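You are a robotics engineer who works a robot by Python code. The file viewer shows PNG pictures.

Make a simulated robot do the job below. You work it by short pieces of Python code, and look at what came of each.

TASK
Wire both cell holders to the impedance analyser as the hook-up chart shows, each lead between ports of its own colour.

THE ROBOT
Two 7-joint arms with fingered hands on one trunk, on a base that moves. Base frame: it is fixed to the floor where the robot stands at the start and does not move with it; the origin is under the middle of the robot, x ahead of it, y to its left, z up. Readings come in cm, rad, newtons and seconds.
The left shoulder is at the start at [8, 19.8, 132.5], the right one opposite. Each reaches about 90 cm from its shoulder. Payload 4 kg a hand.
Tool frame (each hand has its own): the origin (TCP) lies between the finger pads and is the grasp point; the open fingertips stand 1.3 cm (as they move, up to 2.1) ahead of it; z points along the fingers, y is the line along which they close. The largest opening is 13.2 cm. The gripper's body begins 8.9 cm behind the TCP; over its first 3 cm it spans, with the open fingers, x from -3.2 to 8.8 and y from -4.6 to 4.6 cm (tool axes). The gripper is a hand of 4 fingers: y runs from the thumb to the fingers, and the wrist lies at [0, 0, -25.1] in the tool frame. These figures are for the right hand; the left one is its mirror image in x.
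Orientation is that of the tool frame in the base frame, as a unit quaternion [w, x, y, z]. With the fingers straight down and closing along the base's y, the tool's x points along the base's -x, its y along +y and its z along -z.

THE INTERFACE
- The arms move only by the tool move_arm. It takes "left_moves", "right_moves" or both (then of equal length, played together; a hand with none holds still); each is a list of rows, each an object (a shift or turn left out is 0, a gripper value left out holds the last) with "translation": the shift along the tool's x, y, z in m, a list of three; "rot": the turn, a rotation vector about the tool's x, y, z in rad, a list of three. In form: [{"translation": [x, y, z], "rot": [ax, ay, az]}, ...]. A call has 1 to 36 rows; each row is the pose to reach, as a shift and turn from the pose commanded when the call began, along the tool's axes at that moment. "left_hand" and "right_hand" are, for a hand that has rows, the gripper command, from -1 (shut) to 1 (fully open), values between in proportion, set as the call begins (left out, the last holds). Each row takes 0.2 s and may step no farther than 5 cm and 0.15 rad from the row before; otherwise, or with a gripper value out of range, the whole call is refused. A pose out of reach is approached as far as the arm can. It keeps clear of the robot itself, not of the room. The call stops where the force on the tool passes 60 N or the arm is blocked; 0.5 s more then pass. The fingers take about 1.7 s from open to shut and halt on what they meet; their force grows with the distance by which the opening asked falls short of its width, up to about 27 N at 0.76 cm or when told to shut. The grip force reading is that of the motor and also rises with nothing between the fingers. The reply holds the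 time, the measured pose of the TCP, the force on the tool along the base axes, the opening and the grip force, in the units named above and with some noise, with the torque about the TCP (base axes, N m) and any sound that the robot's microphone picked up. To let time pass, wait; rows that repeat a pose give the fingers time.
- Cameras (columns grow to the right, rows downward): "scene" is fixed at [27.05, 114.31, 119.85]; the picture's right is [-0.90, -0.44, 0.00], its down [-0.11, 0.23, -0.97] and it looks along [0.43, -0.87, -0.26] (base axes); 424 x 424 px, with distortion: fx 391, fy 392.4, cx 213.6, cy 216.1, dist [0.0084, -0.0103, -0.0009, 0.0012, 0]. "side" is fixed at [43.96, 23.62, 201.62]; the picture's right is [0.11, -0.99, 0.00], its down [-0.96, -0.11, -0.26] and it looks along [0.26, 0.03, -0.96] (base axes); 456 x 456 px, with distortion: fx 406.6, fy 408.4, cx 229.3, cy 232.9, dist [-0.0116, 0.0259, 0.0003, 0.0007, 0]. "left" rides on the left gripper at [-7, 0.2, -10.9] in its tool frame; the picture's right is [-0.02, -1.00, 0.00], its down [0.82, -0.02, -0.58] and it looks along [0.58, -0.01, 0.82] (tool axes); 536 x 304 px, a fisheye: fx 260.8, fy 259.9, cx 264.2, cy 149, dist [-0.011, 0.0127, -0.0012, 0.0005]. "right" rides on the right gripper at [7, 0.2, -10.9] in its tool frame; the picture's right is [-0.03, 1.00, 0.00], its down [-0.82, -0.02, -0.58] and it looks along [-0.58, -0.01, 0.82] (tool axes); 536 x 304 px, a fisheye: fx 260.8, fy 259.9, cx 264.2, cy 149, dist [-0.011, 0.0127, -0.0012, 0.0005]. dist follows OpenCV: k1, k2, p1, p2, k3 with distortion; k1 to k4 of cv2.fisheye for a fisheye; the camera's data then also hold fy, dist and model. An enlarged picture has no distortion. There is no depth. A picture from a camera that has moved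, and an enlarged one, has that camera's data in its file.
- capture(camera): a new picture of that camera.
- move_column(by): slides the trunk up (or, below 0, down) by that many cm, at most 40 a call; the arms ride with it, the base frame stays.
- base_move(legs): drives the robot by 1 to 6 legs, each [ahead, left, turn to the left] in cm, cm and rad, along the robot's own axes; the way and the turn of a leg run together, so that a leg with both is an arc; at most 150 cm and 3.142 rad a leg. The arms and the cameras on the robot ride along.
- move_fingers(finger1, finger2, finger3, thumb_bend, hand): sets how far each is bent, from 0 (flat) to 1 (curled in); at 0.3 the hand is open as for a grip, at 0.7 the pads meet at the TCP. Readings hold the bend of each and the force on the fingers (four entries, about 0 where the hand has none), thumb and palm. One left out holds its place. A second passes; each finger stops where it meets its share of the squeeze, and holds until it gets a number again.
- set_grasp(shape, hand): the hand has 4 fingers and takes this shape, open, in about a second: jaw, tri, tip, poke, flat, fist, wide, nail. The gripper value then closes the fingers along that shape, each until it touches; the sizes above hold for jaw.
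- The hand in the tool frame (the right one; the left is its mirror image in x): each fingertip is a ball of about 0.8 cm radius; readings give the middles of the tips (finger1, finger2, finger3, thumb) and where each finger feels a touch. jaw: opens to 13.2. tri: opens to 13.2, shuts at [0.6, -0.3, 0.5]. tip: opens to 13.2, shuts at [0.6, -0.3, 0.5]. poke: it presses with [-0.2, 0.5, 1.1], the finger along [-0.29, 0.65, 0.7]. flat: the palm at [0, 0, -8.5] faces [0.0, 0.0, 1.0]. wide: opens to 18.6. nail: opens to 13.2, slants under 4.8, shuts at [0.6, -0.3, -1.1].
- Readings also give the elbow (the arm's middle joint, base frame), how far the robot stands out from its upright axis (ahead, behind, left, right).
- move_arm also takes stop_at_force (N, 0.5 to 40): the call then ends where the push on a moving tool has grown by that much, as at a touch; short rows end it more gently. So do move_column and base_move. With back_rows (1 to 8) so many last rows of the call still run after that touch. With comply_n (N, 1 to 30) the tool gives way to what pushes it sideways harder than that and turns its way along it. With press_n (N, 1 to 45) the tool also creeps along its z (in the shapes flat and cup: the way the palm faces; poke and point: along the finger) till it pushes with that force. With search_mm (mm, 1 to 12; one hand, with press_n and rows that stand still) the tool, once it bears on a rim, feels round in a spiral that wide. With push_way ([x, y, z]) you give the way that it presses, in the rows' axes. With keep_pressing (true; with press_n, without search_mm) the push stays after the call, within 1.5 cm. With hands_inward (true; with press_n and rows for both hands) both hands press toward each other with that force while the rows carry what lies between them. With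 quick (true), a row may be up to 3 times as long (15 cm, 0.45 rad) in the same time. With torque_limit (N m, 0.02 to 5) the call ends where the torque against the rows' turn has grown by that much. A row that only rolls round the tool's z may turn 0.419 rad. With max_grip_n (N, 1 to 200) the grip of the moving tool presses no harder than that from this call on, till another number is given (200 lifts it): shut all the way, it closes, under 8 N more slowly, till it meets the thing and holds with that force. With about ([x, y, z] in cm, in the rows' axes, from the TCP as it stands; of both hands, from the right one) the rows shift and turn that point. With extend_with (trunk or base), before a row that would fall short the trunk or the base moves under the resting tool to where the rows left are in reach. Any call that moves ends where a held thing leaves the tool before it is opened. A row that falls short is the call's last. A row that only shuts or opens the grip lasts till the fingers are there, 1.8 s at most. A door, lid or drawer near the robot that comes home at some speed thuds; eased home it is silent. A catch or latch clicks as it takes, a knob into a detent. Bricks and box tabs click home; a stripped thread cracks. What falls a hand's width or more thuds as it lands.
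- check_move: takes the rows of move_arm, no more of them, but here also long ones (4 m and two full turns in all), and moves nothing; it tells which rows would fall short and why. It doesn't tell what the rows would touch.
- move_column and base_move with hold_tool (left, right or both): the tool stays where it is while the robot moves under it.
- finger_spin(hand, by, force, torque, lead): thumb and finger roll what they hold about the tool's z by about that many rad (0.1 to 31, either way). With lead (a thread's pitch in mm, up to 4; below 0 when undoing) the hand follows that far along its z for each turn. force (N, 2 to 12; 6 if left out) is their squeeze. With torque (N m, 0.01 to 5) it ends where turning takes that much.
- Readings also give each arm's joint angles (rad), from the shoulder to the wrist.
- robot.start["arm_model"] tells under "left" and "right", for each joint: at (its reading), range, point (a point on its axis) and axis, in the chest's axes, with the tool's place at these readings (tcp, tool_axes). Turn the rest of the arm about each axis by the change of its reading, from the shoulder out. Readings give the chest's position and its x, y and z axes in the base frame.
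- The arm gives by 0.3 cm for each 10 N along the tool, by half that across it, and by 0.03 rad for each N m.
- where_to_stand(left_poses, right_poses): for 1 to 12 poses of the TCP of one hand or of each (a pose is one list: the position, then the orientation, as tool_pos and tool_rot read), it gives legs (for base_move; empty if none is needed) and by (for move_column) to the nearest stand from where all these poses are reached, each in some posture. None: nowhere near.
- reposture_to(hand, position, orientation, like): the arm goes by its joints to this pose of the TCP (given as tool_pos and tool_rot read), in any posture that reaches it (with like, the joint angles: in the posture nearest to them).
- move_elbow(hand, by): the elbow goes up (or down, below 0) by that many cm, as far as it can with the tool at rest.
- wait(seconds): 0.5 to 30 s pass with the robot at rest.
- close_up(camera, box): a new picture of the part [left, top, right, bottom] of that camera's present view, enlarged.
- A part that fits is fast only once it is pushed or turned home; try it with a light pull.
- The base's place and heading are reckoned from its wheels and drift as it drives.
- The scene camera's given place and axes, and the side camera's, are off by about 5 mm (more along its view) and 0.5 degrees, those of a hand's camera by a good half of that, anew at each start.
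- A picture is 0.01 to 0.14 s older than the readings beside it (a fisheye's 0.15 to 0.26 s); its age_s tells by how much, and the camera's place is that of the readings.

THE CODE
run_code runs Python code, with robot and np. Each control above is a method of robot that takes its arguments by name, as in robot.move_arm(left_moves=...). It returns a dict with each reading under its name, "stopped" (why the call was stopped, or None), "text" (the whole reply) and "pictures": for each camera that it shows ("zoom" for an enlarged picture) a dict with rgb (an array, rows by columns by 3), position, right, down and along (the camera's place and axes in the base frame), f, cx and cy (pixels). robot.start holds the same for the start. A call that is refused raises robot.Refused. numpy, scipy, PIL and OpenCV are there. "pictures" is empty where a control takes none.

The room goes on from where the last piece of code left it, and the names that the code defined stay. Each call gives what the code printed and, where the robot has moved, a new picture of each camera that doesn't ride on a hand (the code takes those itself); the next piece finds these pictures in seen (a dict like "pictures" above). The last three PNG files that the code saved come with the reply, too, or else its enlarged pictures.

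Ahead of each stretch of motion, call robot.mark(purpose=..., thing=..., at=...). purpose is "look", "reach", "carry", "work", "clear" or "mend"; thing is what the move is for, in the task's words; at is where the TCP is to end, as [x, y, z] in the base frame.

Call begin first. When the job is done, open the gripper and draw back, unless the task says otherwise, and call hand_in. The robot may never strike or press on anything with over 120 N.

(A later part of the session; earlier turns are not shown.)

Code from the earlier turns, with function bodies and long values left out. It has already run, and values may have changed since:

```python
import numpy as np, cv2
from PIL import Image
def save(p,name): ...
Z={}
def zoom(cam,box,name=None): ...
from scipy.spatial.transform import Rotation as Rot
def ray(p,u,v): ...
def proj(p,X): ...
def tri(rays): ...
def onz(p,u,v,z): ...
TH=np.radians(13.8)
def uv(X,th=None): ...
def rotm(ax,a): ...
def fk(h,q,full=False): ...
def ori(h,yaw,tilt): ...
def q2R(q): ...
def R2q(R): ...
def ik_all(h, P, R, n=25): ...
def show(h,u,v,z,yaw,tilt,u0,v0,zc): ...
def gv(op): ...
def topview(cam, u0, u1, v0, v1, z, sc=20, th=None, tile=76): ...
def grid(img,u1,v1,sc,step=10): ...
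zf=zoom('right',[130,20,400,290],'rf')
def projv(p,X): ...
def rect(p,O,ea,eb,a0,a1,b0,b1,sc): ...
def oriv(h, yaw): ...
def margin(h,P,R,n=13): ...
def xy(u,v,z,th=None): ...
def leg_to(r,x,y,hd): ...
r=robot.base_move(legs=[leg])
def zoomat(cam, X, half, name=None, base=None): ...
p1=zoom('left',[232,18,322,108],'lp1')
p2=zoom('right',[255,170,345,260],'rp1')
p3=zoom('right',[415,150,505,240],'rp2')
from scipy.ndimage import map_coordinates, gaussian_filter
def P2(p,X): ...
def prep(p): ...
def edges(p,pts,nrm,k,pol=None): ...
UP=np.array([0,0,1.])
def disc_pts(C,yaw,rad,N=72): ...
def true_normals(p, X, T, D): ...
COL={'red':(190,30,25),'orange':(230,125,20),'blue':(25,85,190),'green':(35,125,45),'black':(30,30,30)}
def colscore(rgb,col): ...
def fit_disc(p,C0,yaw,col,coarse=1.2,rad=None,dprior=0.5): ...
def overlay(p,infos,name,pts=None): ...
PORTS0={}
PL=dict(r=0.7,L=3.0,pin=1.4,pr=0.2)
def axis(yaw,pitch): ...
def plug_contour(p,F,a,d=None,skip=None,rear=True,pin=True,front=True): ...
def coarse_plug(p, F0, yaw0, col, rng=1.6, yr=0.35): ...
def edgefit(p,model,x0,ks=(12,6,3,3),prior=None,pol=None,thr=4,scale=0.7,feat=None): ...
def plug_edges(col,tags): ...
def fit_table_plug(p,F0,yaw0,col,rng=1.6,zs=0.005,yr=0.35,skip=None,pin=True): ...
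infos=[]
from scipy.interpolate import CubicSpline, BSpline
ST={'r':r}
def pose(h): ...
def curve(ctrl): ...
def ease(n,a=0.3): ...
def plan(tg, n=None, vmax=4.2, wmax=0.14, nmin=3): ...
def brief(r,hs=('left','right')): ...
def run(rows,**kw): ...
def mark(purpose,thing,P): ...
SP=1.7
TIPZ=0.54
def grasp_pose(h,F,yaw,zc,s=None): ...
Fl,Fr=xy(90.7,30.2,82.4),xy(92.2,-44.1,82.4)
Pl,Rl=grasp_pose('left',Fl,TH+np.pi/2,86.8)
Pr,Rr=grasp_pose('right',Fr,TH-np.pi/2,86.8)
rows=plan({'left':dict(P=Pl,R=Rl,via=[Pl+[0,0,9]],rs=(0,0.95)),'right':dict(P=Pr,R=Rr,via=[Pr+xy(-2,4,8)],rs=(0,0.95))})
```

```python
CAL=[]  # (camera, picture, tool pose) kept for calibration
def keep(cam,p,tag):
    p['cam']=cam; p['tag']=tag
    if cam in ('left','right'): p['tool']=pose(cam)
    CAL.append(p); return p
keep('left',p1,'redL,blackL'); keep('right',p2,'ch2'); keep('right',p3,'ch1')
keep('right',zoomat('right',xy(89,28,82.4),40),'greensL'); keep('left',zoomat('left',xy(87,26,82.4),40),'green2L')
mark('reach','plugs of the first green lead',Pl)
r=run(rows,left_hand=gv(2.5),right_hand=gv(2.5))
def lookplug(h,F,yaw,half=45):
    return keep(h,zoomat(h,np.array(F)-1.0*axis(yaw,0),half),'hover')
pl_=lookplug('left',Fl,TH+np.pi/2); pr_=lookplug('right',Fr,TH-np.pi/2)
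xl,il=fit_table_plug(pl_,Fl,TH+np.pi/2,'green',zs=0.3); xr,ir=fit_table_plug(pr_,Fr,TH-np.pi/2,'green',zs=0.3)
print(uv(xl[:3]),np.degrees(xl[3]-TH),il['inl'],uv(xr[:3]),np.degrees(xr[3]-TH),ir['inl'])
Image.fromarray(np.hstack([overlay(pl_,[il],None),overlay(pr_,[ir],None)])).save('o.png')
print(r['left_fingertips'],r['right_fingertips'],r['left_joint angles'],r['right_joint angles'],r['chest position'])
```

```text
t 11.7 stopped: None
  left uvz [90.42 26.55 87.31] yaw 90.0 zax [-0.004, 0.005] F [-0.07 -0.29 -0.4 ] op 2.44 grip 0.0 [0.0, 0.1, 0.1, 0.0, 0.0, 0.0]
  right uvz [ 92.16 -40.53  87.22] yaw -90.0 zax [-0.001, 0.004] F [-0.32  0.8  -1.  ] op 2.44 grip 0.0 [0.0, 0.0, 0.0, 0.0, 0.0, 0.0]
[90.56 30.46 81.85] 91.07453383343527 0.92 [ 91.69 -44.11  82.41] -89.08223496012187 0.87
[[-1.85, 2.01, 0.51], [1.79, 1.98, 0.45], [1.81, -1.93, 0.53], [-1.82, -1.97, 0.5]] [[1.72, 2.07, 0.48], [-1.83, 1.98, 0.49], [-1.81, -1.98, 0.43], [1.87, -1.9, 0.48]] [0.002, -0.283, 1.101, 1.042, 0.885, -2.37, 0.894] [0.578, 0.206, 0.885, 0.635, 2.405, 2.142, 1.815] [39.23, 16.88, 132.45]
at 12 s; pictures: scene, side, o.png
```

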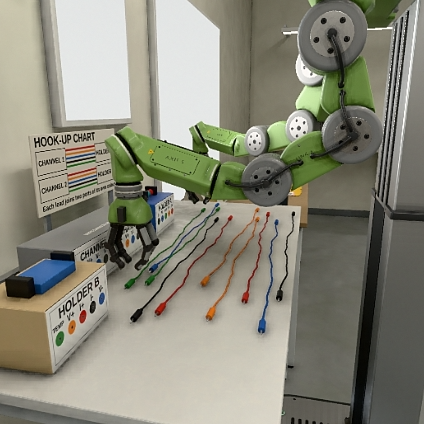

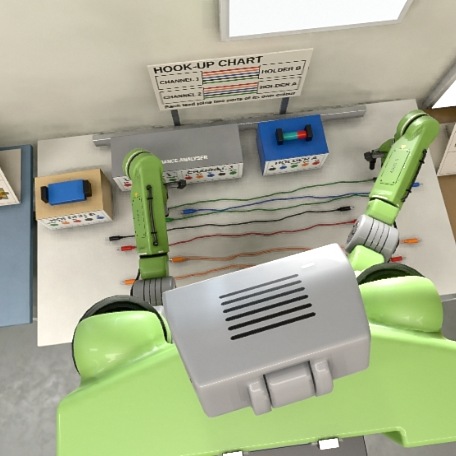

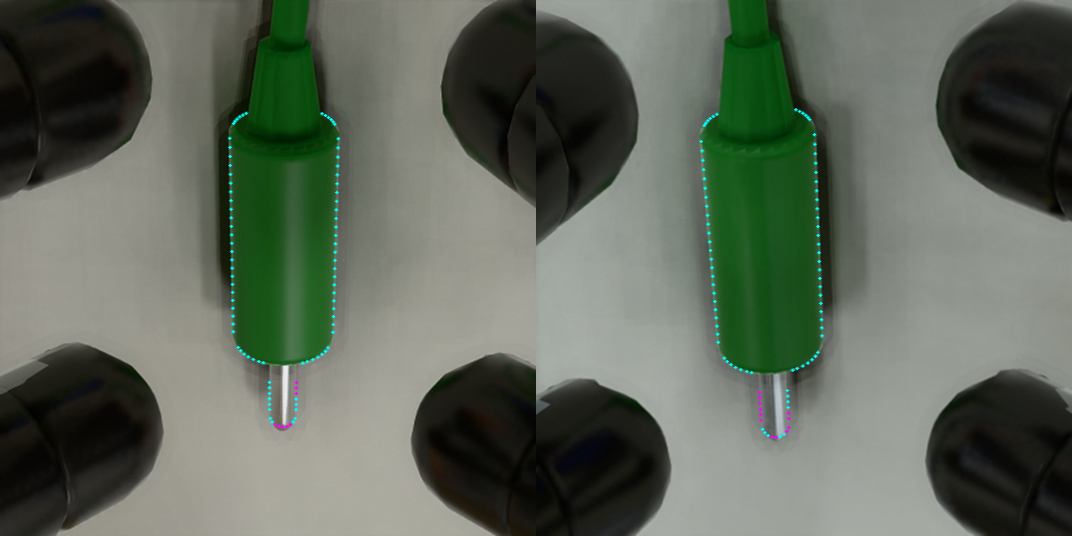

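```python
def virt(p,f=420,W=900,H=520):
    K=np.array([[p['f'],0,p['cx']],[0,p['fy'],p['cy']],[0,0,1.]]); Kn=np.array([[f,0,W/2],[0,f,H/2],[0,0,1.]])
    m1,m2=cv2.fisheye.initUndistortRectifyMap(K,np.array(p['dist'],float),np.eye(3),Kn,(W,H),cv2.CV_32FC1)
    q={k:p[k] for k in ('position','right','down','along')}; q.update(rgb=cv2.remap(p['rgb'],m1,m2,cv2.INTER_CUBIC),f=f,cx=W/2,cy=H/2); return q
def tipcontour(p,C,dirv,rad,lim=75):
    v=p['position']-C; D=np.linalg.norm(v); v/=D; g=dirv-(dirv@v)*v; g/=np.linalg.norm(g); h=np.cross(v,g)
    ph=np.radians(np.linspace(-lim,lim,21)); n=np.cos(ph)[:,None]*g+np.sin(ph)[:,None]*h
    X=C+rad*(np.sqrt(1-(rad/D)**2)*n+rad/D*v); return X,true_normals(p,X,np.cross(v,n),n)
def tipfit(p,P,R,tips,slant,which=range(4),x0=(0,0,0,0.8),ks=(14,8,4,3)):
    def model(x):
        Xs=[];Xo=[]
        for i in which:
            t=np.array(tips[i]); d=R@np.array([0,-np.sign(t[1])*np.sin(slant),np.cos(slant)])
            a,b=tipcontour(p,P+R@(t+x[:3]),d,x[3]); Xs.append(a);Xo.append(b)
        X=np.vstack(Xs); return X,np.vstack(Xo),np.ones(len(X))
    return edgefit(p,model,x0,ks=ks,pol=(1,1,1),thr=3,prior=lambda y:np.array([(y[3]-0.8)/0.02,y[2]/1.]),scale=1.0)
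ims=[]
for h in ('left','right'):
    p=zoom(h,[170,50,360,240]); x,inf=tipfit(p,*pose(h),r[h+'_fingertips'],0.6); print(h,'now',np.round(x,3).tolist(),inf['inl'],np.sqrt(np.diag(inf['cov']))); ims.append(overlay(p,[inf],None))
    s=robot.start; pv=virt(s['pictures'][h]); x,inf=tipfit(pv,np.array(s[h+'_tool_pos']),q2R(s[h+'_tool_rot']),s[h+'_fingertips'],0.0,ks=(8,5,3)); print(h,'open',np.round(x,3).tolist(),inf['inl']); overlay(pv,[inf],'o_'+h+'.png')
Image.fromarray(np.hstack(ims)).save('o.png')
```

```text
left now [0.038, 0.129, 0.184, 0.768] 0.61 [0.02 0.   0.03 0.  ]
left open [-0.029, 0.172, 0.276, 0.809] 0.69
right now [0.09, -0.111, -0.403, 0.801] 0.43 [0.02 0.01 0.04 0.  ]
right open [-0.101, -0.044, 0.006, 0.771] 0.69
at 12 s; pictures: o_left.png, o_right.png, o.png
```

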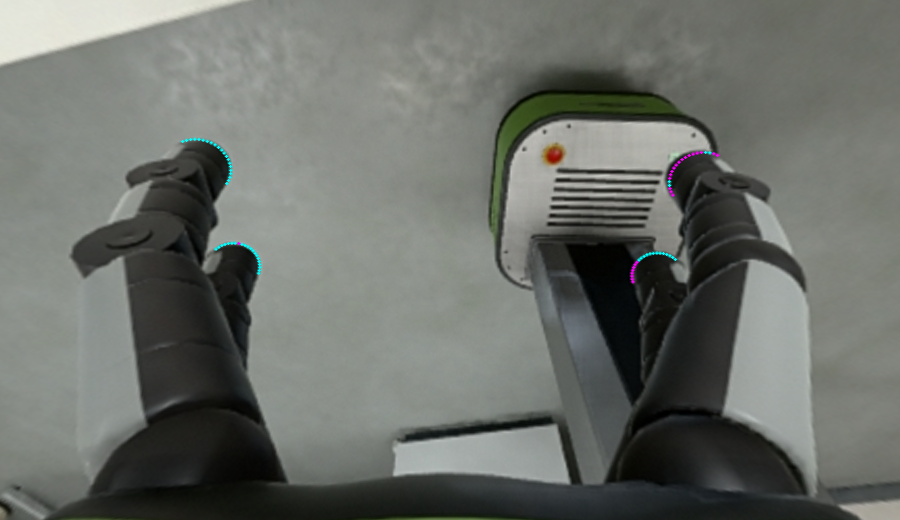

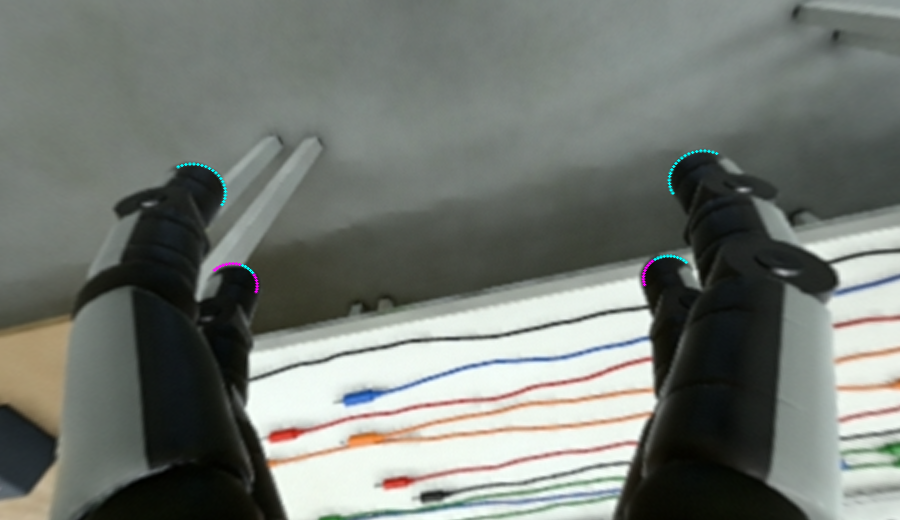

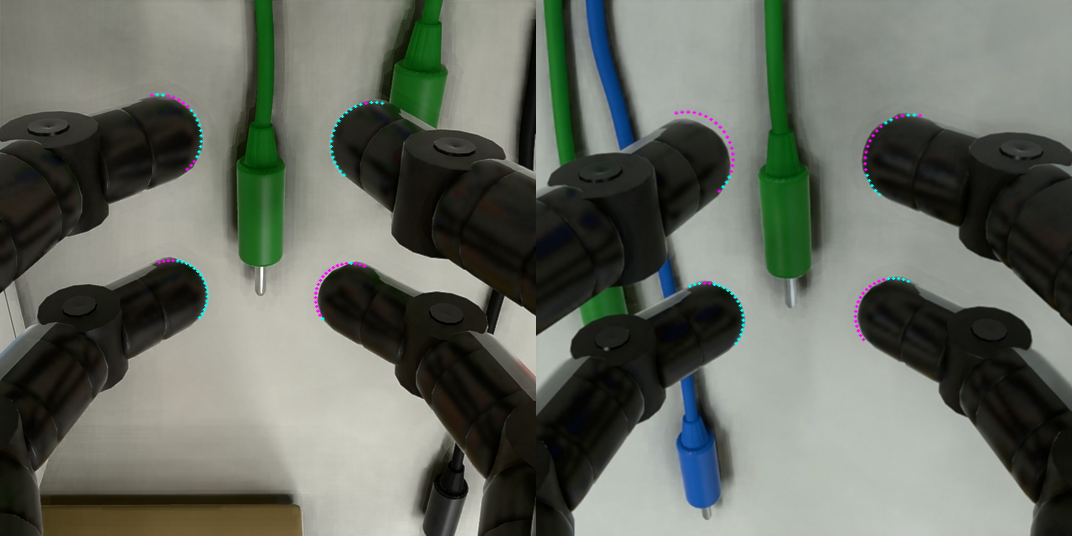

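```python
def ideal(op): return [[sx*1.8,sy*(op/2+0.8),0.5] for sx in (1,-1) for sy in (1,-1)]
for h in ('left','right'):
    p=zoom(h,[170,50,360,240]); x,inf=tipfit(p,*pose(h),ideal(2.44),0.6); print(h,'now',np.round(x,3).tolist(),inf['inl'])
    s=robot.start; pv=virt(s['pictures'][h]); x,inf=tipfit(pv,np.array(s[h+'_tool_pos']),q2R(s[h+'_tool_rot']),ideal(13.2),0.0,ks=(8,5,3)); print(h,'open',np.round(x,3).tolist(),inf['inl'])
    P,R=pose(h); print(' cam in tool',np.round(R.T@(p['position']-P),3).tolist(),np.round(R.T@p['along'],4).tolist(),np.round(R.T@p['right'],4).tolist())
    P,R=np.array(s[h+'_tool_pos']),q2R(s[h+'_tool_rot']); print(' cam in tool',np.round(R.T@(pv['position']-P),3).tolist(),np.round(R.T@pv['along'],4).tolist(),np.round(R.T@pv['right'],4).tolist())
x,inf=tipfit(zf,np.array([38.44,-4.87,98.76]),q2R([-0.001,0,1,0]),ideal(2.92),0.6); print('right 2.92',np.round(x,3).tolist(),inf['inl'])
# plug sizes from the close views
for p,x in ((pl_,xl),(pr_,xr)):
    tags=plug_contour(p,x[:3],axis(x[3],0))[3]
    y,inf2=edgefit(p,lambda y:plug_contour(p,y[:3],axis(y[3],y[4]),dict(r=0.65,L=y[5],pin=y[6],pr=y[7]))[:3],[*x,0,3,1.4,0.18],ks=(5,3,3),feat=plug_edges('green',tags),prior=lambda y:np.array([y[4]/0.002])); print(uv(y[:3]),np.round(y[3:],3).tolist(),inf2['inl'])
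# triangulate the left green plug from the earlier right-camera view
pg=[p for p in CAL if p['tag']=='greensL'][0]
xg,ig=fit_table_plug(pg,xl[:3],TH+np.pi/2,'green',rng=0.8); print(tri([ (pg['position'],(xg[:3]-pg['position'])/np.linalg.norm(xg[:3]-pg['position'])), (pl_['position'],(xl[:3]-pl_['position'])/np.linalg.norm(xl[:3]-pl_['position']))]),ig['inl'])
```

```text
left now [0.001, 0.141, 0.095, 0.803] 0.92
left open [0.006, 0.165, 0.333, 0.79] 0.71
 cam in tool [-6.845, 0.283, -11.014] [0.5765, -0.0144, 0.817] [-0.0266, -0.9996, 0.0012]
 cam in tool [-6.939, 0.294, -10.91] [0.578, -0.0147, 0.816] [-0.027, -0.9996, 0.0012]
right now [-0.025, -0.082, -0.315, 0.804] 0.93
right open [-0.162, -0.071, 0.059, 0.79] 0.89
 cam in tool [6.963, 0.135, -10.89] [-0.5761, -0.0131, 0.8173] [-0.0238, 0.9997, -0.0008]
 cam in tool [6.93, 0.22, -10.74] [-0.5766, -0.0149, 0.8168] [-0.0261, 0.9997, -0.0003]
right 2.92 [-0.042, -0.039, -0.252, 0.789] 0.94
[90.56 30.41 81.92] [1.83, -0.0, 2.971, 1.458, 0.163] 0.95
[ 91.69 -44.02  82.54] [-1.316, -0.0, 2.954, 1.456, 0.115] 0.98
(array([80.91, 50.35, 83.13]), [np.float64(0.020341397518245218), np.float64(0.02034139751824817)]) 0.83
at 12 s; pictures: 074_zoom.png, 075_zoom.png
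```

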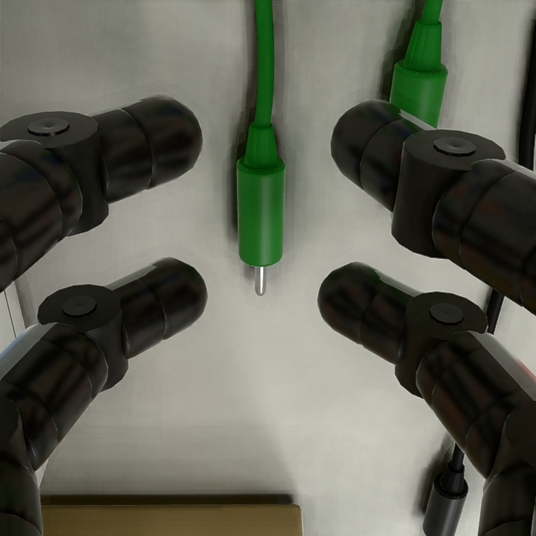

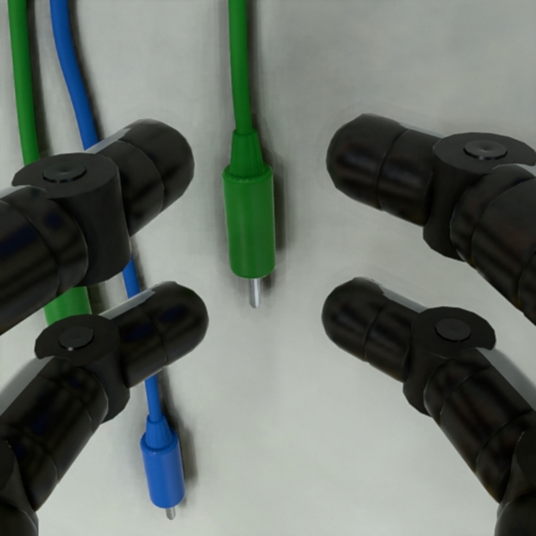

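```python
def ortho(right,along):
    a=np.array(along,float); a/=np.linalg.norm(a); r_=np.array(right,float); r_-=a*(a@r_); r_/=np.linalg.norm(r_); return np.array([r_,np.cross(a,r_),a]).T
MOUNT={'left':(np.array([-6.87,0.138,-11.15]),ortho([-0.0268,-0.9996,0.0012],[0.5770,-0.0145,0.8166])),
       'right':(np.array([7.01,0.235,-10.65]),ortho([-0.0245,0.9997,-0.0006],[-0.5763,-0.0137,0.8171]))}
def fixcam(h,p,tool=None):
    P,R=tool or pose(h); t,M=MOUNT[h]; A=R@M
    p['position']=P+R@t; p['right'],p['down'],p['along']=A[:,0],A[:,1],A[:,2]; p['tool']=(P,R); p['cam']=h; return p
def hzoom(h,X,half=45):
    P,R=pose(h); b=fixcam(h,dict(robot.start['pictures'][h])); return fixcam(h,zoomat(h,X,half,base=b))
PL.update(r=0.65,L=2.98,pin=1.44,pr=0.18)
def hover_fit(h,F,yaw,col,rng=1.6,zs=0.3,half=45,yr=0.35):
    p=hzoom(h,np.array(F)-1.0*axis(yaw,0),half); x,inf=fit_table_plug(p,F,yaw,col,zs=zs,rng=rng,yr=yr)
    print(h,'plug front',uv(x[:3]),'yaw %.1f'%np.degrees(x[3]-TH),'inl',inf['inl']); return x,overlay(p,[inf],None)
xl,_=hover_fit('left',xl[:3],TH+np.pi/2,'green'); xr,_=hover_fit('right',xr[:3],TH-np.pi/2,'green')
tg={}
for h,x in (('left',xl),('right',xr)):
    P,R=grasp_pose(h,x[:3],x[3],x[2]+0.15+0.35); tg[h]=dict(P=P,R=R,via=[P+[0,0,2.5]],rs=(0,0.6))
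mark('reach','plugs of the first green lead',tg['left']['P'])
r=run(plan(tg,n=7))
still=[{'translation':[0,0,0],'rot':[0,0,0]}]
r=run({'left_moves':still*4,'right_moves':still*4},press_n=2)
print(r['text'])
```

```text
left plug front [90.42 30.4  82.04] yaw 91.1 inl 0.89
right plug front [ 91.78 -44.02  82.23] yaw -89.1 inl 0.87
t 13.6 stopped: None
  left uvz [90.64 26.88 83.51] yaw 91.0 zax [0.002, -0.003] F [-1.81 -1.1   5.8 ] op 2.52 grip 0.0 [0.7, 1.1, 0.5, 0.0, 3.5, 0.1]
  right uvz [ 91.95 -40.55  83.44] yaw -89.1 zax [0.001, -0.002] F [ 0.73 -0.8   0.1 ] op 2.44 grip 0.0 [0.1, 0.0, 0.0, 0.0, 0.0, 0.0]
t 14.9 stopped: None
  left uvz [90.63 26.9  83.52] yaw 91.0 zax [0.003, -0.0] F [0.82 0.   2.3 ] op 2.49 grip 0.1 [0.0, 0.0, 1.6, 0.0, 0.6, 0.0]
  right uvz [ 91.96 -40.58  83.39] yaw -89.1 zax [0.001, -0.002] F [0.12 0.49 2.4 ] op 2.5 grip 0.1 [1.2, 0.6, 0.6, 0.0, 0.2, 0.0]
t: 14.9
left_tool_pos: [81.6, 47.74, 83.52]
left_tool_rot: [0.001, 0.61, 0.792, 0.001]
left_contact_force: [0.8, 0.2, 2.3]
left_mean force: [-0.28, -0.33, 2.98]
left_ft_torque: [0.01, 0.01, -0.02]
left_opening: 2.49
left_gripper_force: 0.1
left_shape: jaw
left_bend: [0.62, 0.63, 0.63, 0.63]
left_finger forces: [0.0, 0.0, 1.6, 0.0, 0.6, 0.0]
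left_fingertips: [[-1.8, 2.11, 0.42], [1.79, 1.98, 0.45], [1.81, -1.93, 0.53], [-1.83, -2.06, 0.51]]
left_touch: [-, -, [1.92, -1.9, 1.42], [-1.79, -2.21, 1.36]]
left_joint angles: [0.01, -0.25, 0.979, 1.047, 0.787, -2.215, 0.801]
left_elbow: [51.43, 40.79, 105.93]
right_tool_pos: [98.98, -17.47, 83.39]
right_tool_rot: [0.001, 0.611, 0.792, 0.0]
right_contact_force: [0.0, 0.5, 2.4]
right_mean force: [-0.17, 0.25, 2.14]
right_ft_torque: [0.02, 0.01, 0.01]
right_opening: 2.5
right_gripper_force: 0.1
right_shape: tip
right_bend: [0.63, 0.63, 0.63, 0.62]
right_finger forces: [1.2, 0.6, 0.6, 0.0, 0.2, 0.0]
right_fingertips: [[1.72, 2.07, 0.48], [-1.83, 1.98, 0.49], [-1.81, -1.98, 0.43], [1.87, -1.9, 0.48]]
right_touch: [[1.87, 1.91, 1.42], [-1.73, 1.95, 1.42], [-1.64, -1.89, 1.42], -]
right_joint angles: [0.578, 0.216, 0.782, 0.653, 2.468, 2.021, 1.864]
right_elbow: [70.08, -6.99, 109.77]
left joints allow a turn about the tool's z of: [4.014, -2.269]
right joints allow a turn about the tool's z of: [1.222, -4.887]
trunk travel left (down, up): [-73.3, 10.7]
robot x, y, heading: [39.08, 16.94, 0.233]
stands out: [56.4, 27.5, 27.5, 53.0]
chest position: [39.19, 16.9, 132.32]
chest axes: [[0.973, 0.2308, -0.0019], [-0.2308, 0.973, 0.0006], [0.0019, -0.0002, 1.0]]
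at 15 s; pictures: scene, side, 076_zoom.png, 077_zoom.png
```

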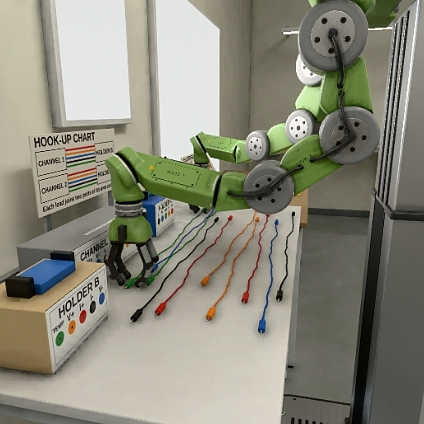

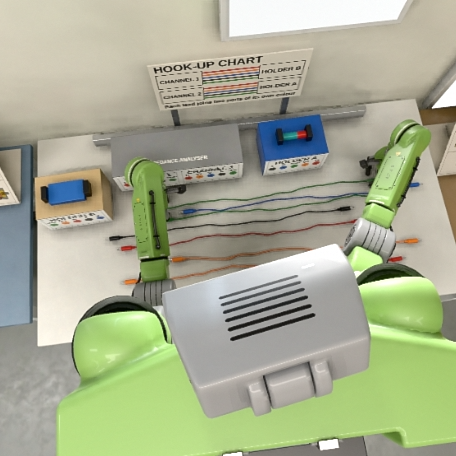

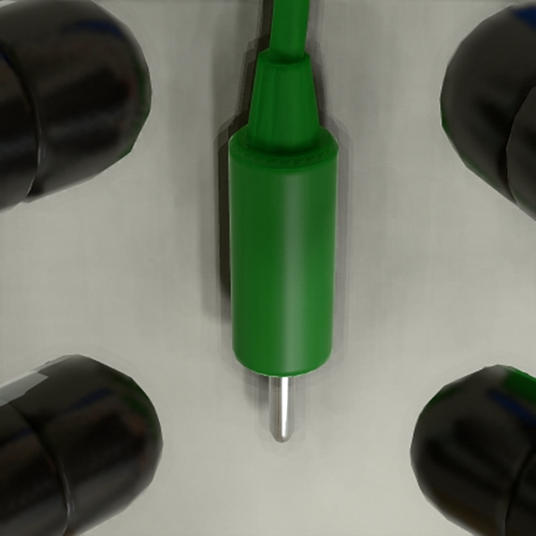

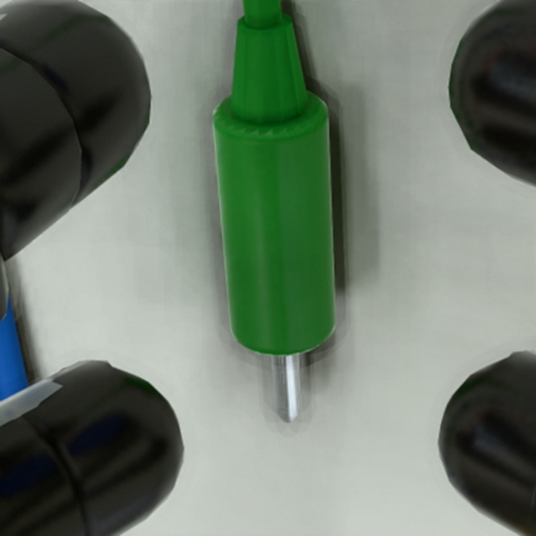

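```python
ims=[]
for h,x in (('left',xl),('right',xr)):
    F=x[:3].copy(); F[2]=82.62
    p=hzoom(h,F-1.0*axis(x[3],0),55); keep_=p; CAL.append(p)
    x2,_=fit_table_plug(p,F,x[3],'green',zs=0.3,rng=1.0)
    tags=plug_contour(p,x2[:3],axis(x2[3],0))[3]
    y,inf2=edgefit(p,lambda y:plug_contour(p,y[:3],axis(y[3],y[4]),dict(r=0.65,L=y[5],pin=y[6],pr=y[7]))[:3],[*x2,0,3,1.4,0.18],ks=(6,3,3),feat=plug_edges('green',tags),prior=lambda y:np.array([y[4]/0.002])); 
    P,R=pose(h); print(h,uv(y[:3]),np.round(y[3:],3).tolist(),inf2['inl'],'in tool',R.T@(y[:3]-P),'cam z',p['position'][2]); ims.append(overlay(p,[inf2],None))
Image.fromarray(np.hstack(ims)).save('o.png')
zoom('scene',[100,235,170,305],'c1')
```

```text
left [90.63 30.32 82.29] [1.829, 0.0, 2.974, 1.456, 0.162] 0.98 in tool [3.42 0.06 1.22] cam z 94.67284483562578
right [ 91.87 -44.11  82.3 ] [-1.316, 0.0, 2.952, 1.455, 0.145] 0.91 in tool [-3.53 -0.14  1.09] cam z 94.02916837733089
at 15 s; pictures: o.png, c1.png
```

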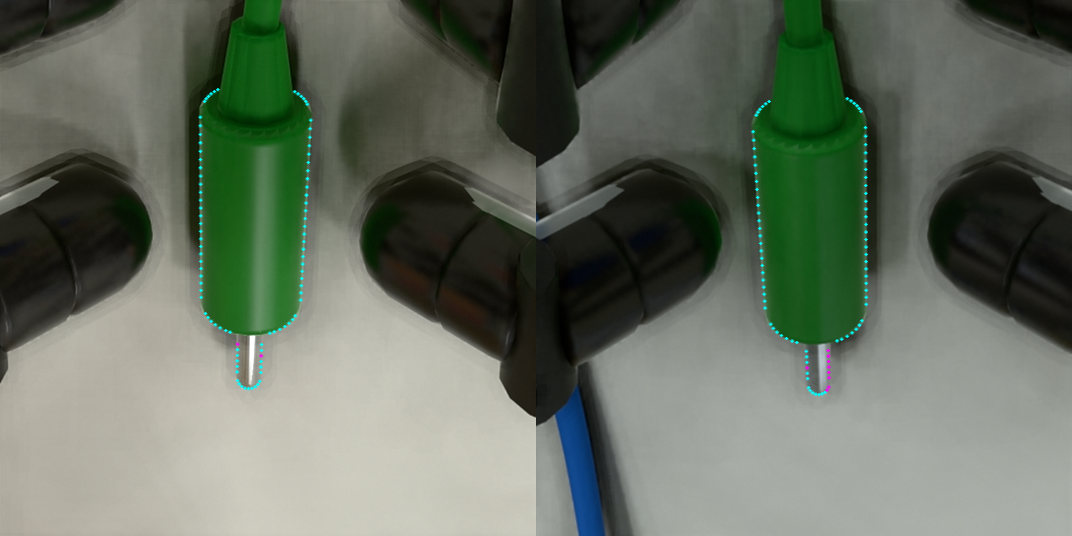

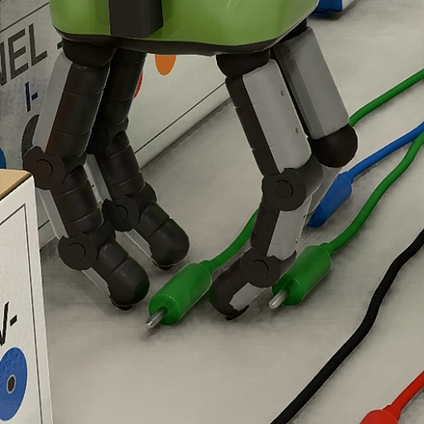

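```python
im=rect(p2,xy(97.87,5.3,87.15),xy(0,-1,0),-UP,-6,6,-8,7,40); 
for k in range(16): cv2.line(im,(0,k*40),(15,k*40),(255,0,255),1)
Image.fromarray(im).save('panel.png')
r=run({'left_moves':still*3,'right_moves':still*3},press_n=2,left_hand=gv(0.5),right_hand=gv(0.5))
for h in ('left','right'): print(r[h+'_fingertips'],r.get(h+'_touch'))
ims=[]
for h in ('left','right'):
    P,R=pose(h); p=hzoom(h,P+R@np.array([1.5 if h=='left' else -1.5,0,0.8]),70); ims.append(p['rgb'])
Image.fromarray(np.hstack(ims)).save('o.png'); zoom('scene',[100,235,170,305],'c1');
```

```text
t 16.0 stopped: None
  left uvz [90.59 27.   83.37] yaw 91.0 zax [0.001, -0.002] F [-0.58  0.56  1.  ] op 0.96 grip 15.9 [0.0, 15.1, 15.4, 0.0, 0.0, 0.0]
  right uvz [ 91.88 -40.57  83.33] yaw -89.1 zax [-0.002, -0.001] F [-0.49  0.94 -0.5 ] op 0.85 grip 11.7 [0.1, 13.7, 14.0, 0.0, 0.1, 0.1]
[[-1.82, 0.47, 0.22], [1.78, 1.09, 0.42], [1.83, -1.07, 0.4], [-1.76, -0.81, 0.24]] [None, [1.82, 0.53, 0.61], [1.76, -0.76, 0.58], None]
[[1.79, 0.61, 0.2], [-1.77, 1.15, 0.39], [-1.9, -1.03, 0.42], [1.83, -0.67, 0.33]] [None, [-1.74, 0.69, 0.49], [-1.87, -0.52, 0.54], None]
at 16 s; pictures: scene, side, panel.png, o.png, c1.png
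```

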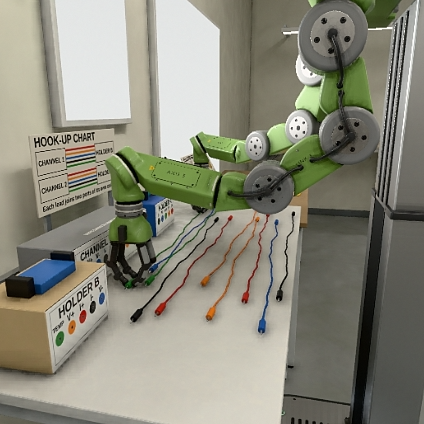

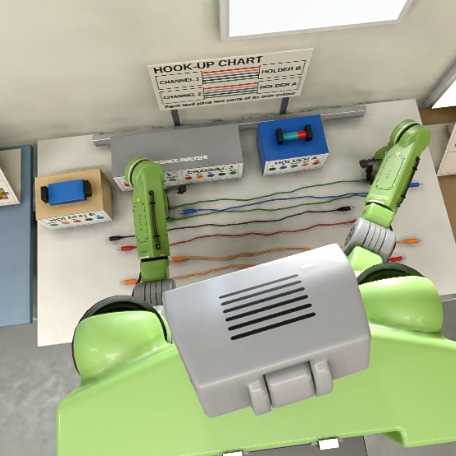

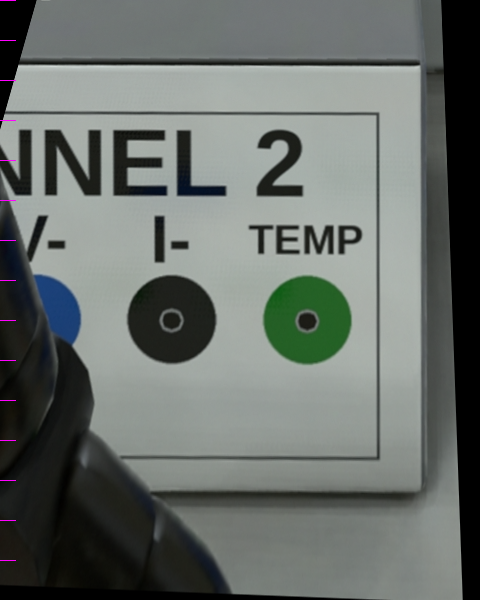

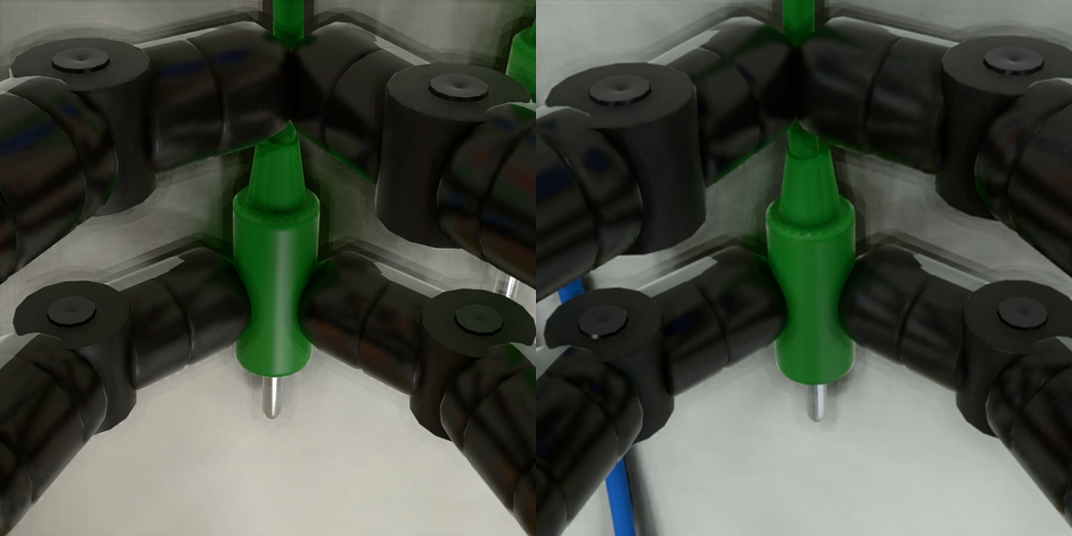

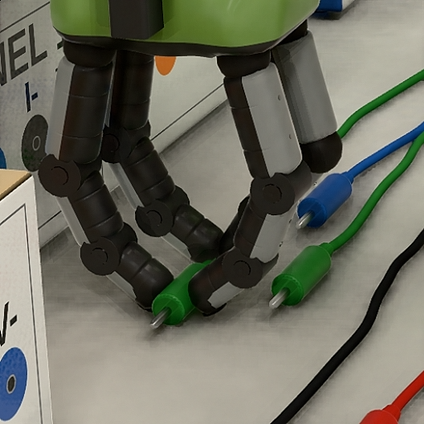

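```python
PL.update(r=0.63,L=2.88,pin=1.41,pr=0.17)
PORT={k:v+xy(0.6,-1.15,0) for k,v in PORTS0.items()}
def pre_pose(h,C,gap,yaw=None,reach=4.9,dz=0.75):
    yaw=TH if yaw is None else yaw
    return np.array(C)-axis(yaw,0)*(gap+reach)+UP*dz, oriv(h,yaw)
tg={}
for h,key,s in (('left',('2','green'),1),('right',('A','green'),-1)):
    P0,_=pose(h); P,R=pre_pose(h,PORT[key],2.0); a=uv(P0); b=uv(P)
    tg[h]=dict(P=P,R=R,via=[xy(a[0]-0.5,a[1]-s*1,a[2]+7),xy(88.0,b[1]+s*1,b[2]+1.5)],rs=(0.12,0.88))
rows=plan(tg,vmax=3.0,wmax=0.12); print(len(rows['left_moves']),robot.check_move(**rows)['text'])
mark('carry','first green lead',tg['left']['P'])
r=run(rows)
for h in ('left','right'): print(r[h+'_fingertips'],r.get(h+'_touch'))
ims=[];PZ={}
for h in ('left','right'):
    P,R=pose(h); p=hzoom(h,P+R@np.array([3.5 if h=='left' else -3.5,0,0.8]),70); ims.append(p['rgb']); PZ[h]=p
Image.fromarray(np.hstack(ims)).save('o.png'); zoom('scene',[130,190,200,260],'c1');
Image.fromarray(grid(topview('side',75,100,-52,52,82.3,sc=12),100,52,12)).save('tv.png')
```

```text
24 every row is in reach
left fingertips at the last pose, as now bent (base frame): [[85.9, 24.2, 87.6], [89.5, 24.6, 87.5], [89.0, 26.6, 87.5], [85.6, 25.5, 87.6]]
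right fingertips at the last pose, as now bent (base frame): [[89.8, 7.0, 87.5], [93.1, 8.5, 87.4], [93.7, 6.2, 87.4], [90.1, 5.8, 87.5]]
t 18.6 stopped: stopped in row 10 (right hand): the held thing left the tool; the commanded pose is now the measured one
  left uvz [89.95 22.29 87.49] yaw 75.2 zax [0.007, -0.003] F [-0.02 -0.1  -0.1 ] op 0.4 grip 2.3 [0.1, 2.3, 2.4, 0.0, 0.0, 0.0]
  right uvz [ 90.83 -35.2   87.51] yaw -73.4 zax [0.004, -0.004] F [ 0.05 -0.63  0.5 ] op 0.66 grip 0.2 [0.0, 1.7, 1.8, 0.1, 0.0, 0.0]
  >> stopped in row 10 (right hand): the held thing left the tool; the commanded pose is now the measured one
[[-1.78, 0.65, 0.32], [1.7, 1.11, 0.62], [1.76, -1.29, 0.57], [-1.83, -0.76, 0.5]] [None, [1.86, 0.5, 0.88], [1.92, -0.67, 0.75], None]
[[1.82, 1.15, 0.54], [-1.75, 1.25, 0.61], [-1.82, -1.32, 0.59], [1.84, -0.98, 0.59]] [None, [-1.74, 0.59, 0.75], [-1.9, -0.64, 0.78], None]
at 20 s; pictures: scene, side, o.png, c1.png, tv.png
```

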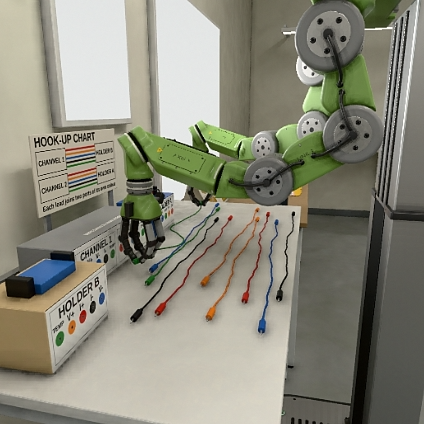

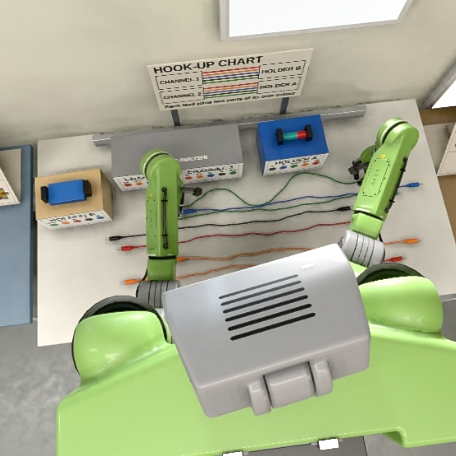

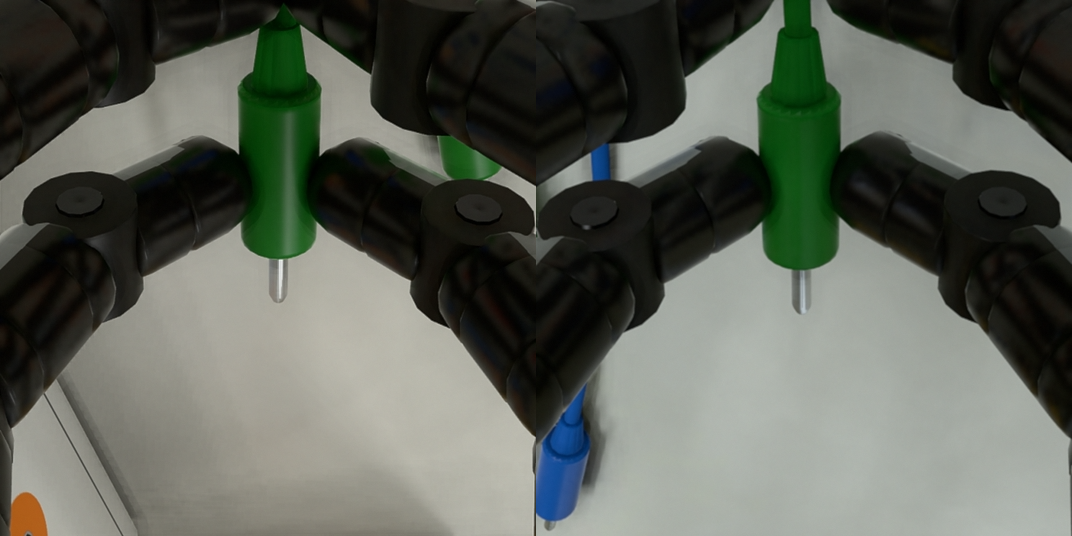

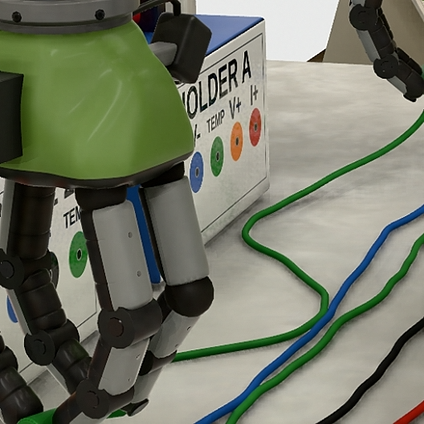

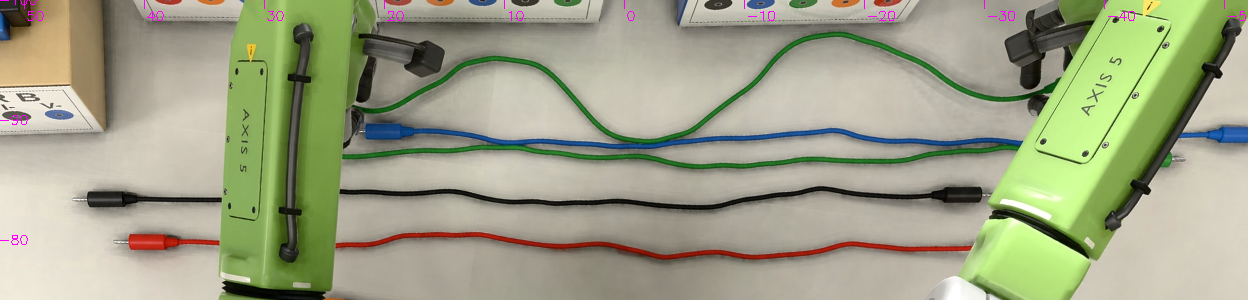

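```python
SG={'left':1,'right':-1}
def fit_hand(h,p,col,guess=None,ks=(14,8,4,3),skip=(0.75,2.1),pin=True,show=True):
    # plug pose in the tool frame: front x (outward), y, z, yaw, pitch (up +)
    P,R=p['tool']; s=SG[h]
    def fa(x):
        a=np.array([s*np.cos(x[3])*np.cos(x[4]),np.sin(x[3])*np.cos(x[4]),-np.sin(x[4])])
        return P+R@np.array([s*x[0],x[1],x[2]]),R@a
    g=np.array(guess if guess is not None else [3.5,0,0.9,0,0],float)
    if guess is None:
        # coarse: slide the outline over the colour mask
        S_=gaussian_filter(colscore(p['rgb'],col),1.5)
        if col!='black':
            best=(-9,)
            for dx in np.arange(-0.7,0.71,0.1):
                for yw in np.arange(-0.2,0.21,0.05):
                    x=g+[dx,np.sin(yw)*(1.7+dx),0,yw,0]; X,Xo,w,_=plug_contour(p,*fa(x),skip=skip,pin=False); a=P2(p,X); n=P2(p,Xo)-a; n/=np.linalg.norm(n,axis=1,keepdims=True)
                    v=lambda q: map_coordinates(S_,[q[:,1],q[:,0]],order=1,mode='nearest')
                    sc=np.sum(w*(v(a-6*n)-v(a+6*n)))
                    if sc>best[0]: best=(sc,x)
            g=best[1]
    tags=plug_contour(p,*fa(g))[3]
    x,inf=edgefit(p,lambda x:plug_contour(p,*fa(x),skip=skip,pin=pin)[:3],g,ks=ks,feat=plug_edges(col,tags),prior=lambda y:np.array([(y[2]-0.9)/1.0,y[4]/0.3]))
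    F,a=fa(x); inf.update(F=F,a=a,tip=F+PL['pin']*a,x=x)
    zp=x[2]+np.tan(x[4])*(x[0]-1.8)
    if show: print(h,'in hand: front',np.round(x[:3],2).tolist(),'yaw %.1f pitch %.1f'%tuple(np.degrees(x[3:])),'axis z at pinch %.2f'%zp,'inl',inf['inl'],'tip',uv(inf['tip']))
    return inf
HF={h:fit_hand(h,PZ[h],'green') for h in PZ}
Image.fromarray(np.hstack([overlay(PZ[h],[HF[h]],None) for h in PZ])).save('o.png')
print(r['text'])
```

```text
left in hand: front [3.13, -0.14, 1.01] yaw -1.3 pitch 2.4 axis z at pinch 1.07 inl 0.9 tip [90.94 26.71 86.53]
right in hand: front [3.42, -0.08, 0.94] yaw -0.9 pitch 5.6 axis z at pinch 1.10 inl 0.9 tip [ 92.11 -39.85  86.73]
t: 18.6
left_tool_pos: [82.04, 43.1, 87.49]
left_tool_rot: [0.003, 0.713, 0.701, 0.002]
left_contact_force: [0.0, -0.1, -0.1]
left_ft_torque: [0.0, 0.01, -0.01]
left_opening: 0.4
left_gripper_force: 2.3
left_shape: jaw
left_bend: [0.71, 0.68, 0.67, 0.69]
left_finger forces: [0.1, 2.3, 2.4, 0.0, 0.0, 0.0]
left_fingertips: [[-1.78, 0.65, 0.32], [1.7, 1.11, 0.62], [1.76, -1.29, 0.57], [-1.83, -0.76, 0.5]]
left_touch: [-, [1.86, 0.5, 0.88], [1.92, -0.67, 0.75], -]
left_joint angles: [-0.106, -0.307, 1.112, 1.061, 0.885, -2.361, 0.738]
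left_elbow: [51.63, 39.33, 107.0]
right_tool_pos: [96.6, -12.52, 87.51]
right_tool_rot: [0.003, 0.497, 0.868, 0.0]
right_contact_force: [0.2, -0.6, 0.5]
right_ft_torque: [0.01, 0.01, -0.01]
right_opening: 0.66
right_gripper_force: 0.2
right_shape: tip
right_bend: [0.68, 0.67, 0.67, 0.68]
right_finger forces: [0.0, 1.7, 1.8, 0.1, 0.0, 0.0]
right_fingertips: [[1.82, 1.15, 0.54], [-1.75, 1.25, 0.61], [-1.82, -1.32, 0.59], [1.84, -0.98, 0.59]]
right_touch: [-, [-1.74, 0.59, 0.75], [-1.9, -0.64, 0.78], -]
right_joint angles: [0.496, -0.017, 1.044, 0.759, 2.353, 2.218, 1.559]
right_elbow: [66.63, -4.45, 109.81]
left joints allow a turn about the tool's z of: [4.014, -2.443]
right joints allow a turn about the tool's z of: [1.571, -4.712]
trunk travel left (down, up): [-73.3, 10.7]
robot x, y, heading: [39.08, 16.94, 0.233]
stands out: [55.2, 27.5, 27.5, 47.7]
chest position: [39.13, 17.01, 132.38]
chest axes: [[0.973, 0.2309, -0.0025], [-0.2309, 0.973, 0.0009], [0.0026, -0.0003, 1.0]]
stopped in row 10 (right hand): the held thing left the tool; the commanded pose is now the measured one
at 20 s; pictures: o.png
```

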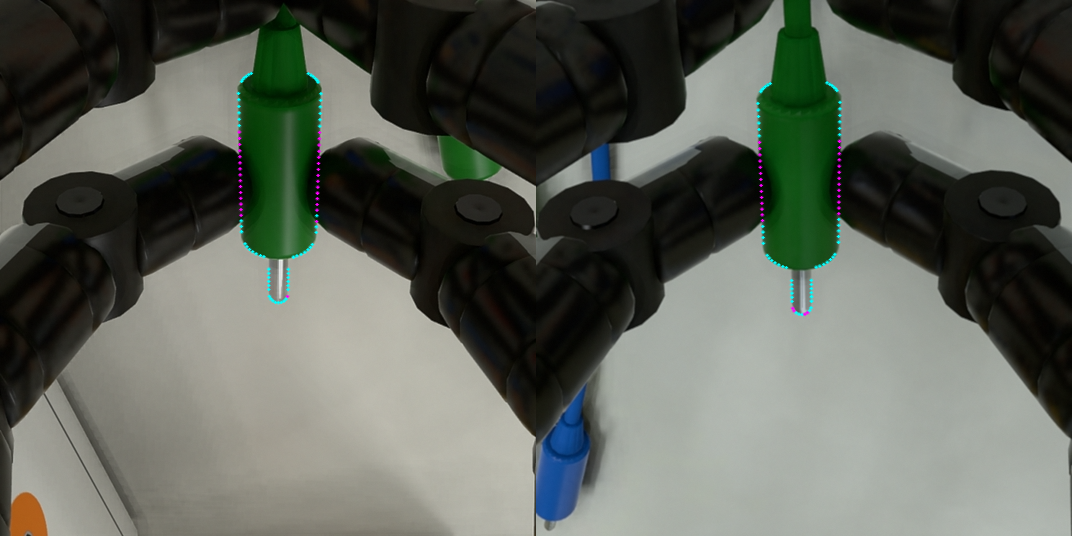

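```python
mark('mend','grip on the green plug',pose('left')[0])
r=run({'left_moves':still*5},left_hand=-1)
def look(h,col,half=70,guess=None,**kw):
    P,R=pose(h); p=hzoom(h,P+R@np.array([3.5*SG[h],0,0.8]),half); PZ[h]=p; HF[h]=fit_hand(h,p,col,guess=guess,**kw); return p
print(r['left_fingertips'],r.get('left_touch'),r['left_bend'])
p=look('left','green'); overlay(p,[HF['left']],'o.png'); zoom('scene',[105,210,175,280],'c1');
```

```text
t 21.4 stopped: None
  left uvz [89.87 22.21 87.51] yaw 75.1 zax [0.008, -0.002] F [ 0.36  0.22 -0.2 ] op 0.0 grip 27.1 [0.1, 0.0, 0.1, 0.0, 0.1, 0.1]
  >> heard: thud
[[-1.71, 0.5, 0.45], [1.73, 0.39, 0.28], [1.77, -0.59, 0.29], [-1.82, -0.42, 0.41]] None [0.72, 0.72, 0.72, 0.72]
left in hand: front [4.69, -0.25, 1.3] yaw -3.6 pitch -3.5 axis z at pinch 1.13 inl 0.15 tip [91.13 28.19 86.12]
at 22 s; pictures: scene, side, o.png, c1.png
```

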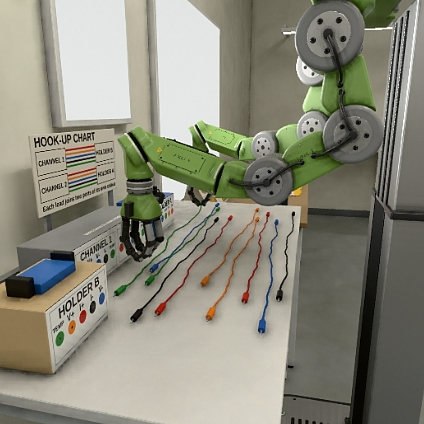

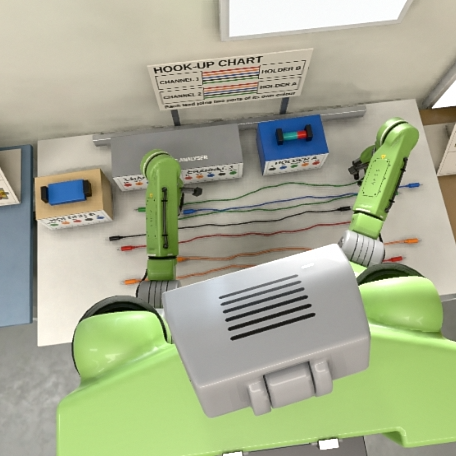

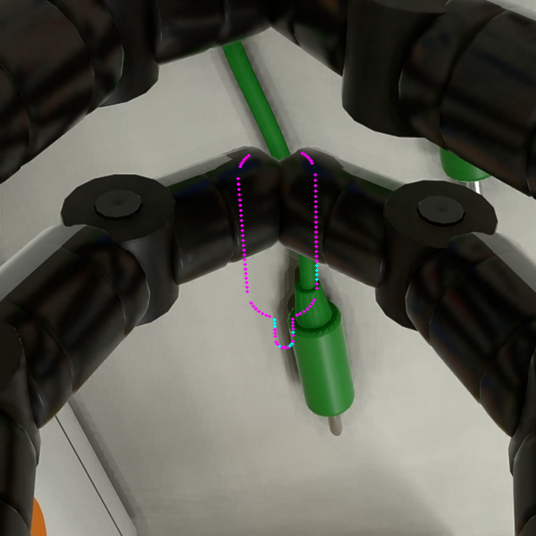

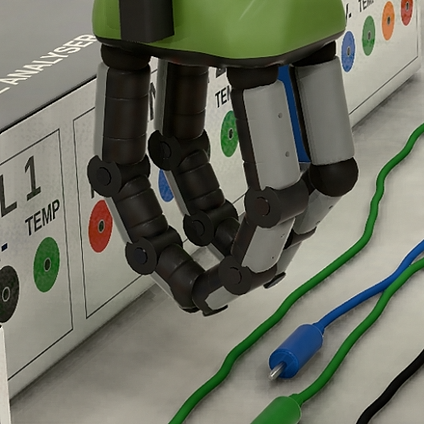

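```python
print(r['right_fingertips'],r.get('right_touch'),r['right_finger forces'],r['right_bend'])
p=look('right','green')
zoom('scene',[128,236,170,278],'c1'); zoom('scene',[172,178,212,218],'c2')
Image.fromarray(np.hstack([np.clip(255*(Z[k]['rgb']/255.)**0.6,0,255).astype(np.uint8) for k in ('c1','c2')])).resize((1272,636),Image.BICUBIC).save('o.png')
Image.fromarray(grid(topview('side',75,100,-52,52,82.3,sc=12),100,52,12)).save('tv.png')
```

```text
[[1.82, 1.15, 0.54], [-1.75, 1.25, 0.61], [-1.8, -1.13, 0.6], [1.84, -0.98, 0.59]] [None, [-1.84, 0.54, 0.64], [-1.87, -0.63, 0.69], None] [0.1, 6.1, 5.9, 0.1, 0.0, 0.0] [0.68, 0.68, 0.68, 0.68]
right in hand: front [3.41, 0.01, 0.92] yaw -0.6 pitch 5.3 axis z at pinch 1.07 inl 0.92 tip [ 92.16 -39.81  86.79]
at 22 s; pictures: c2.png, o.png, tv.png
```

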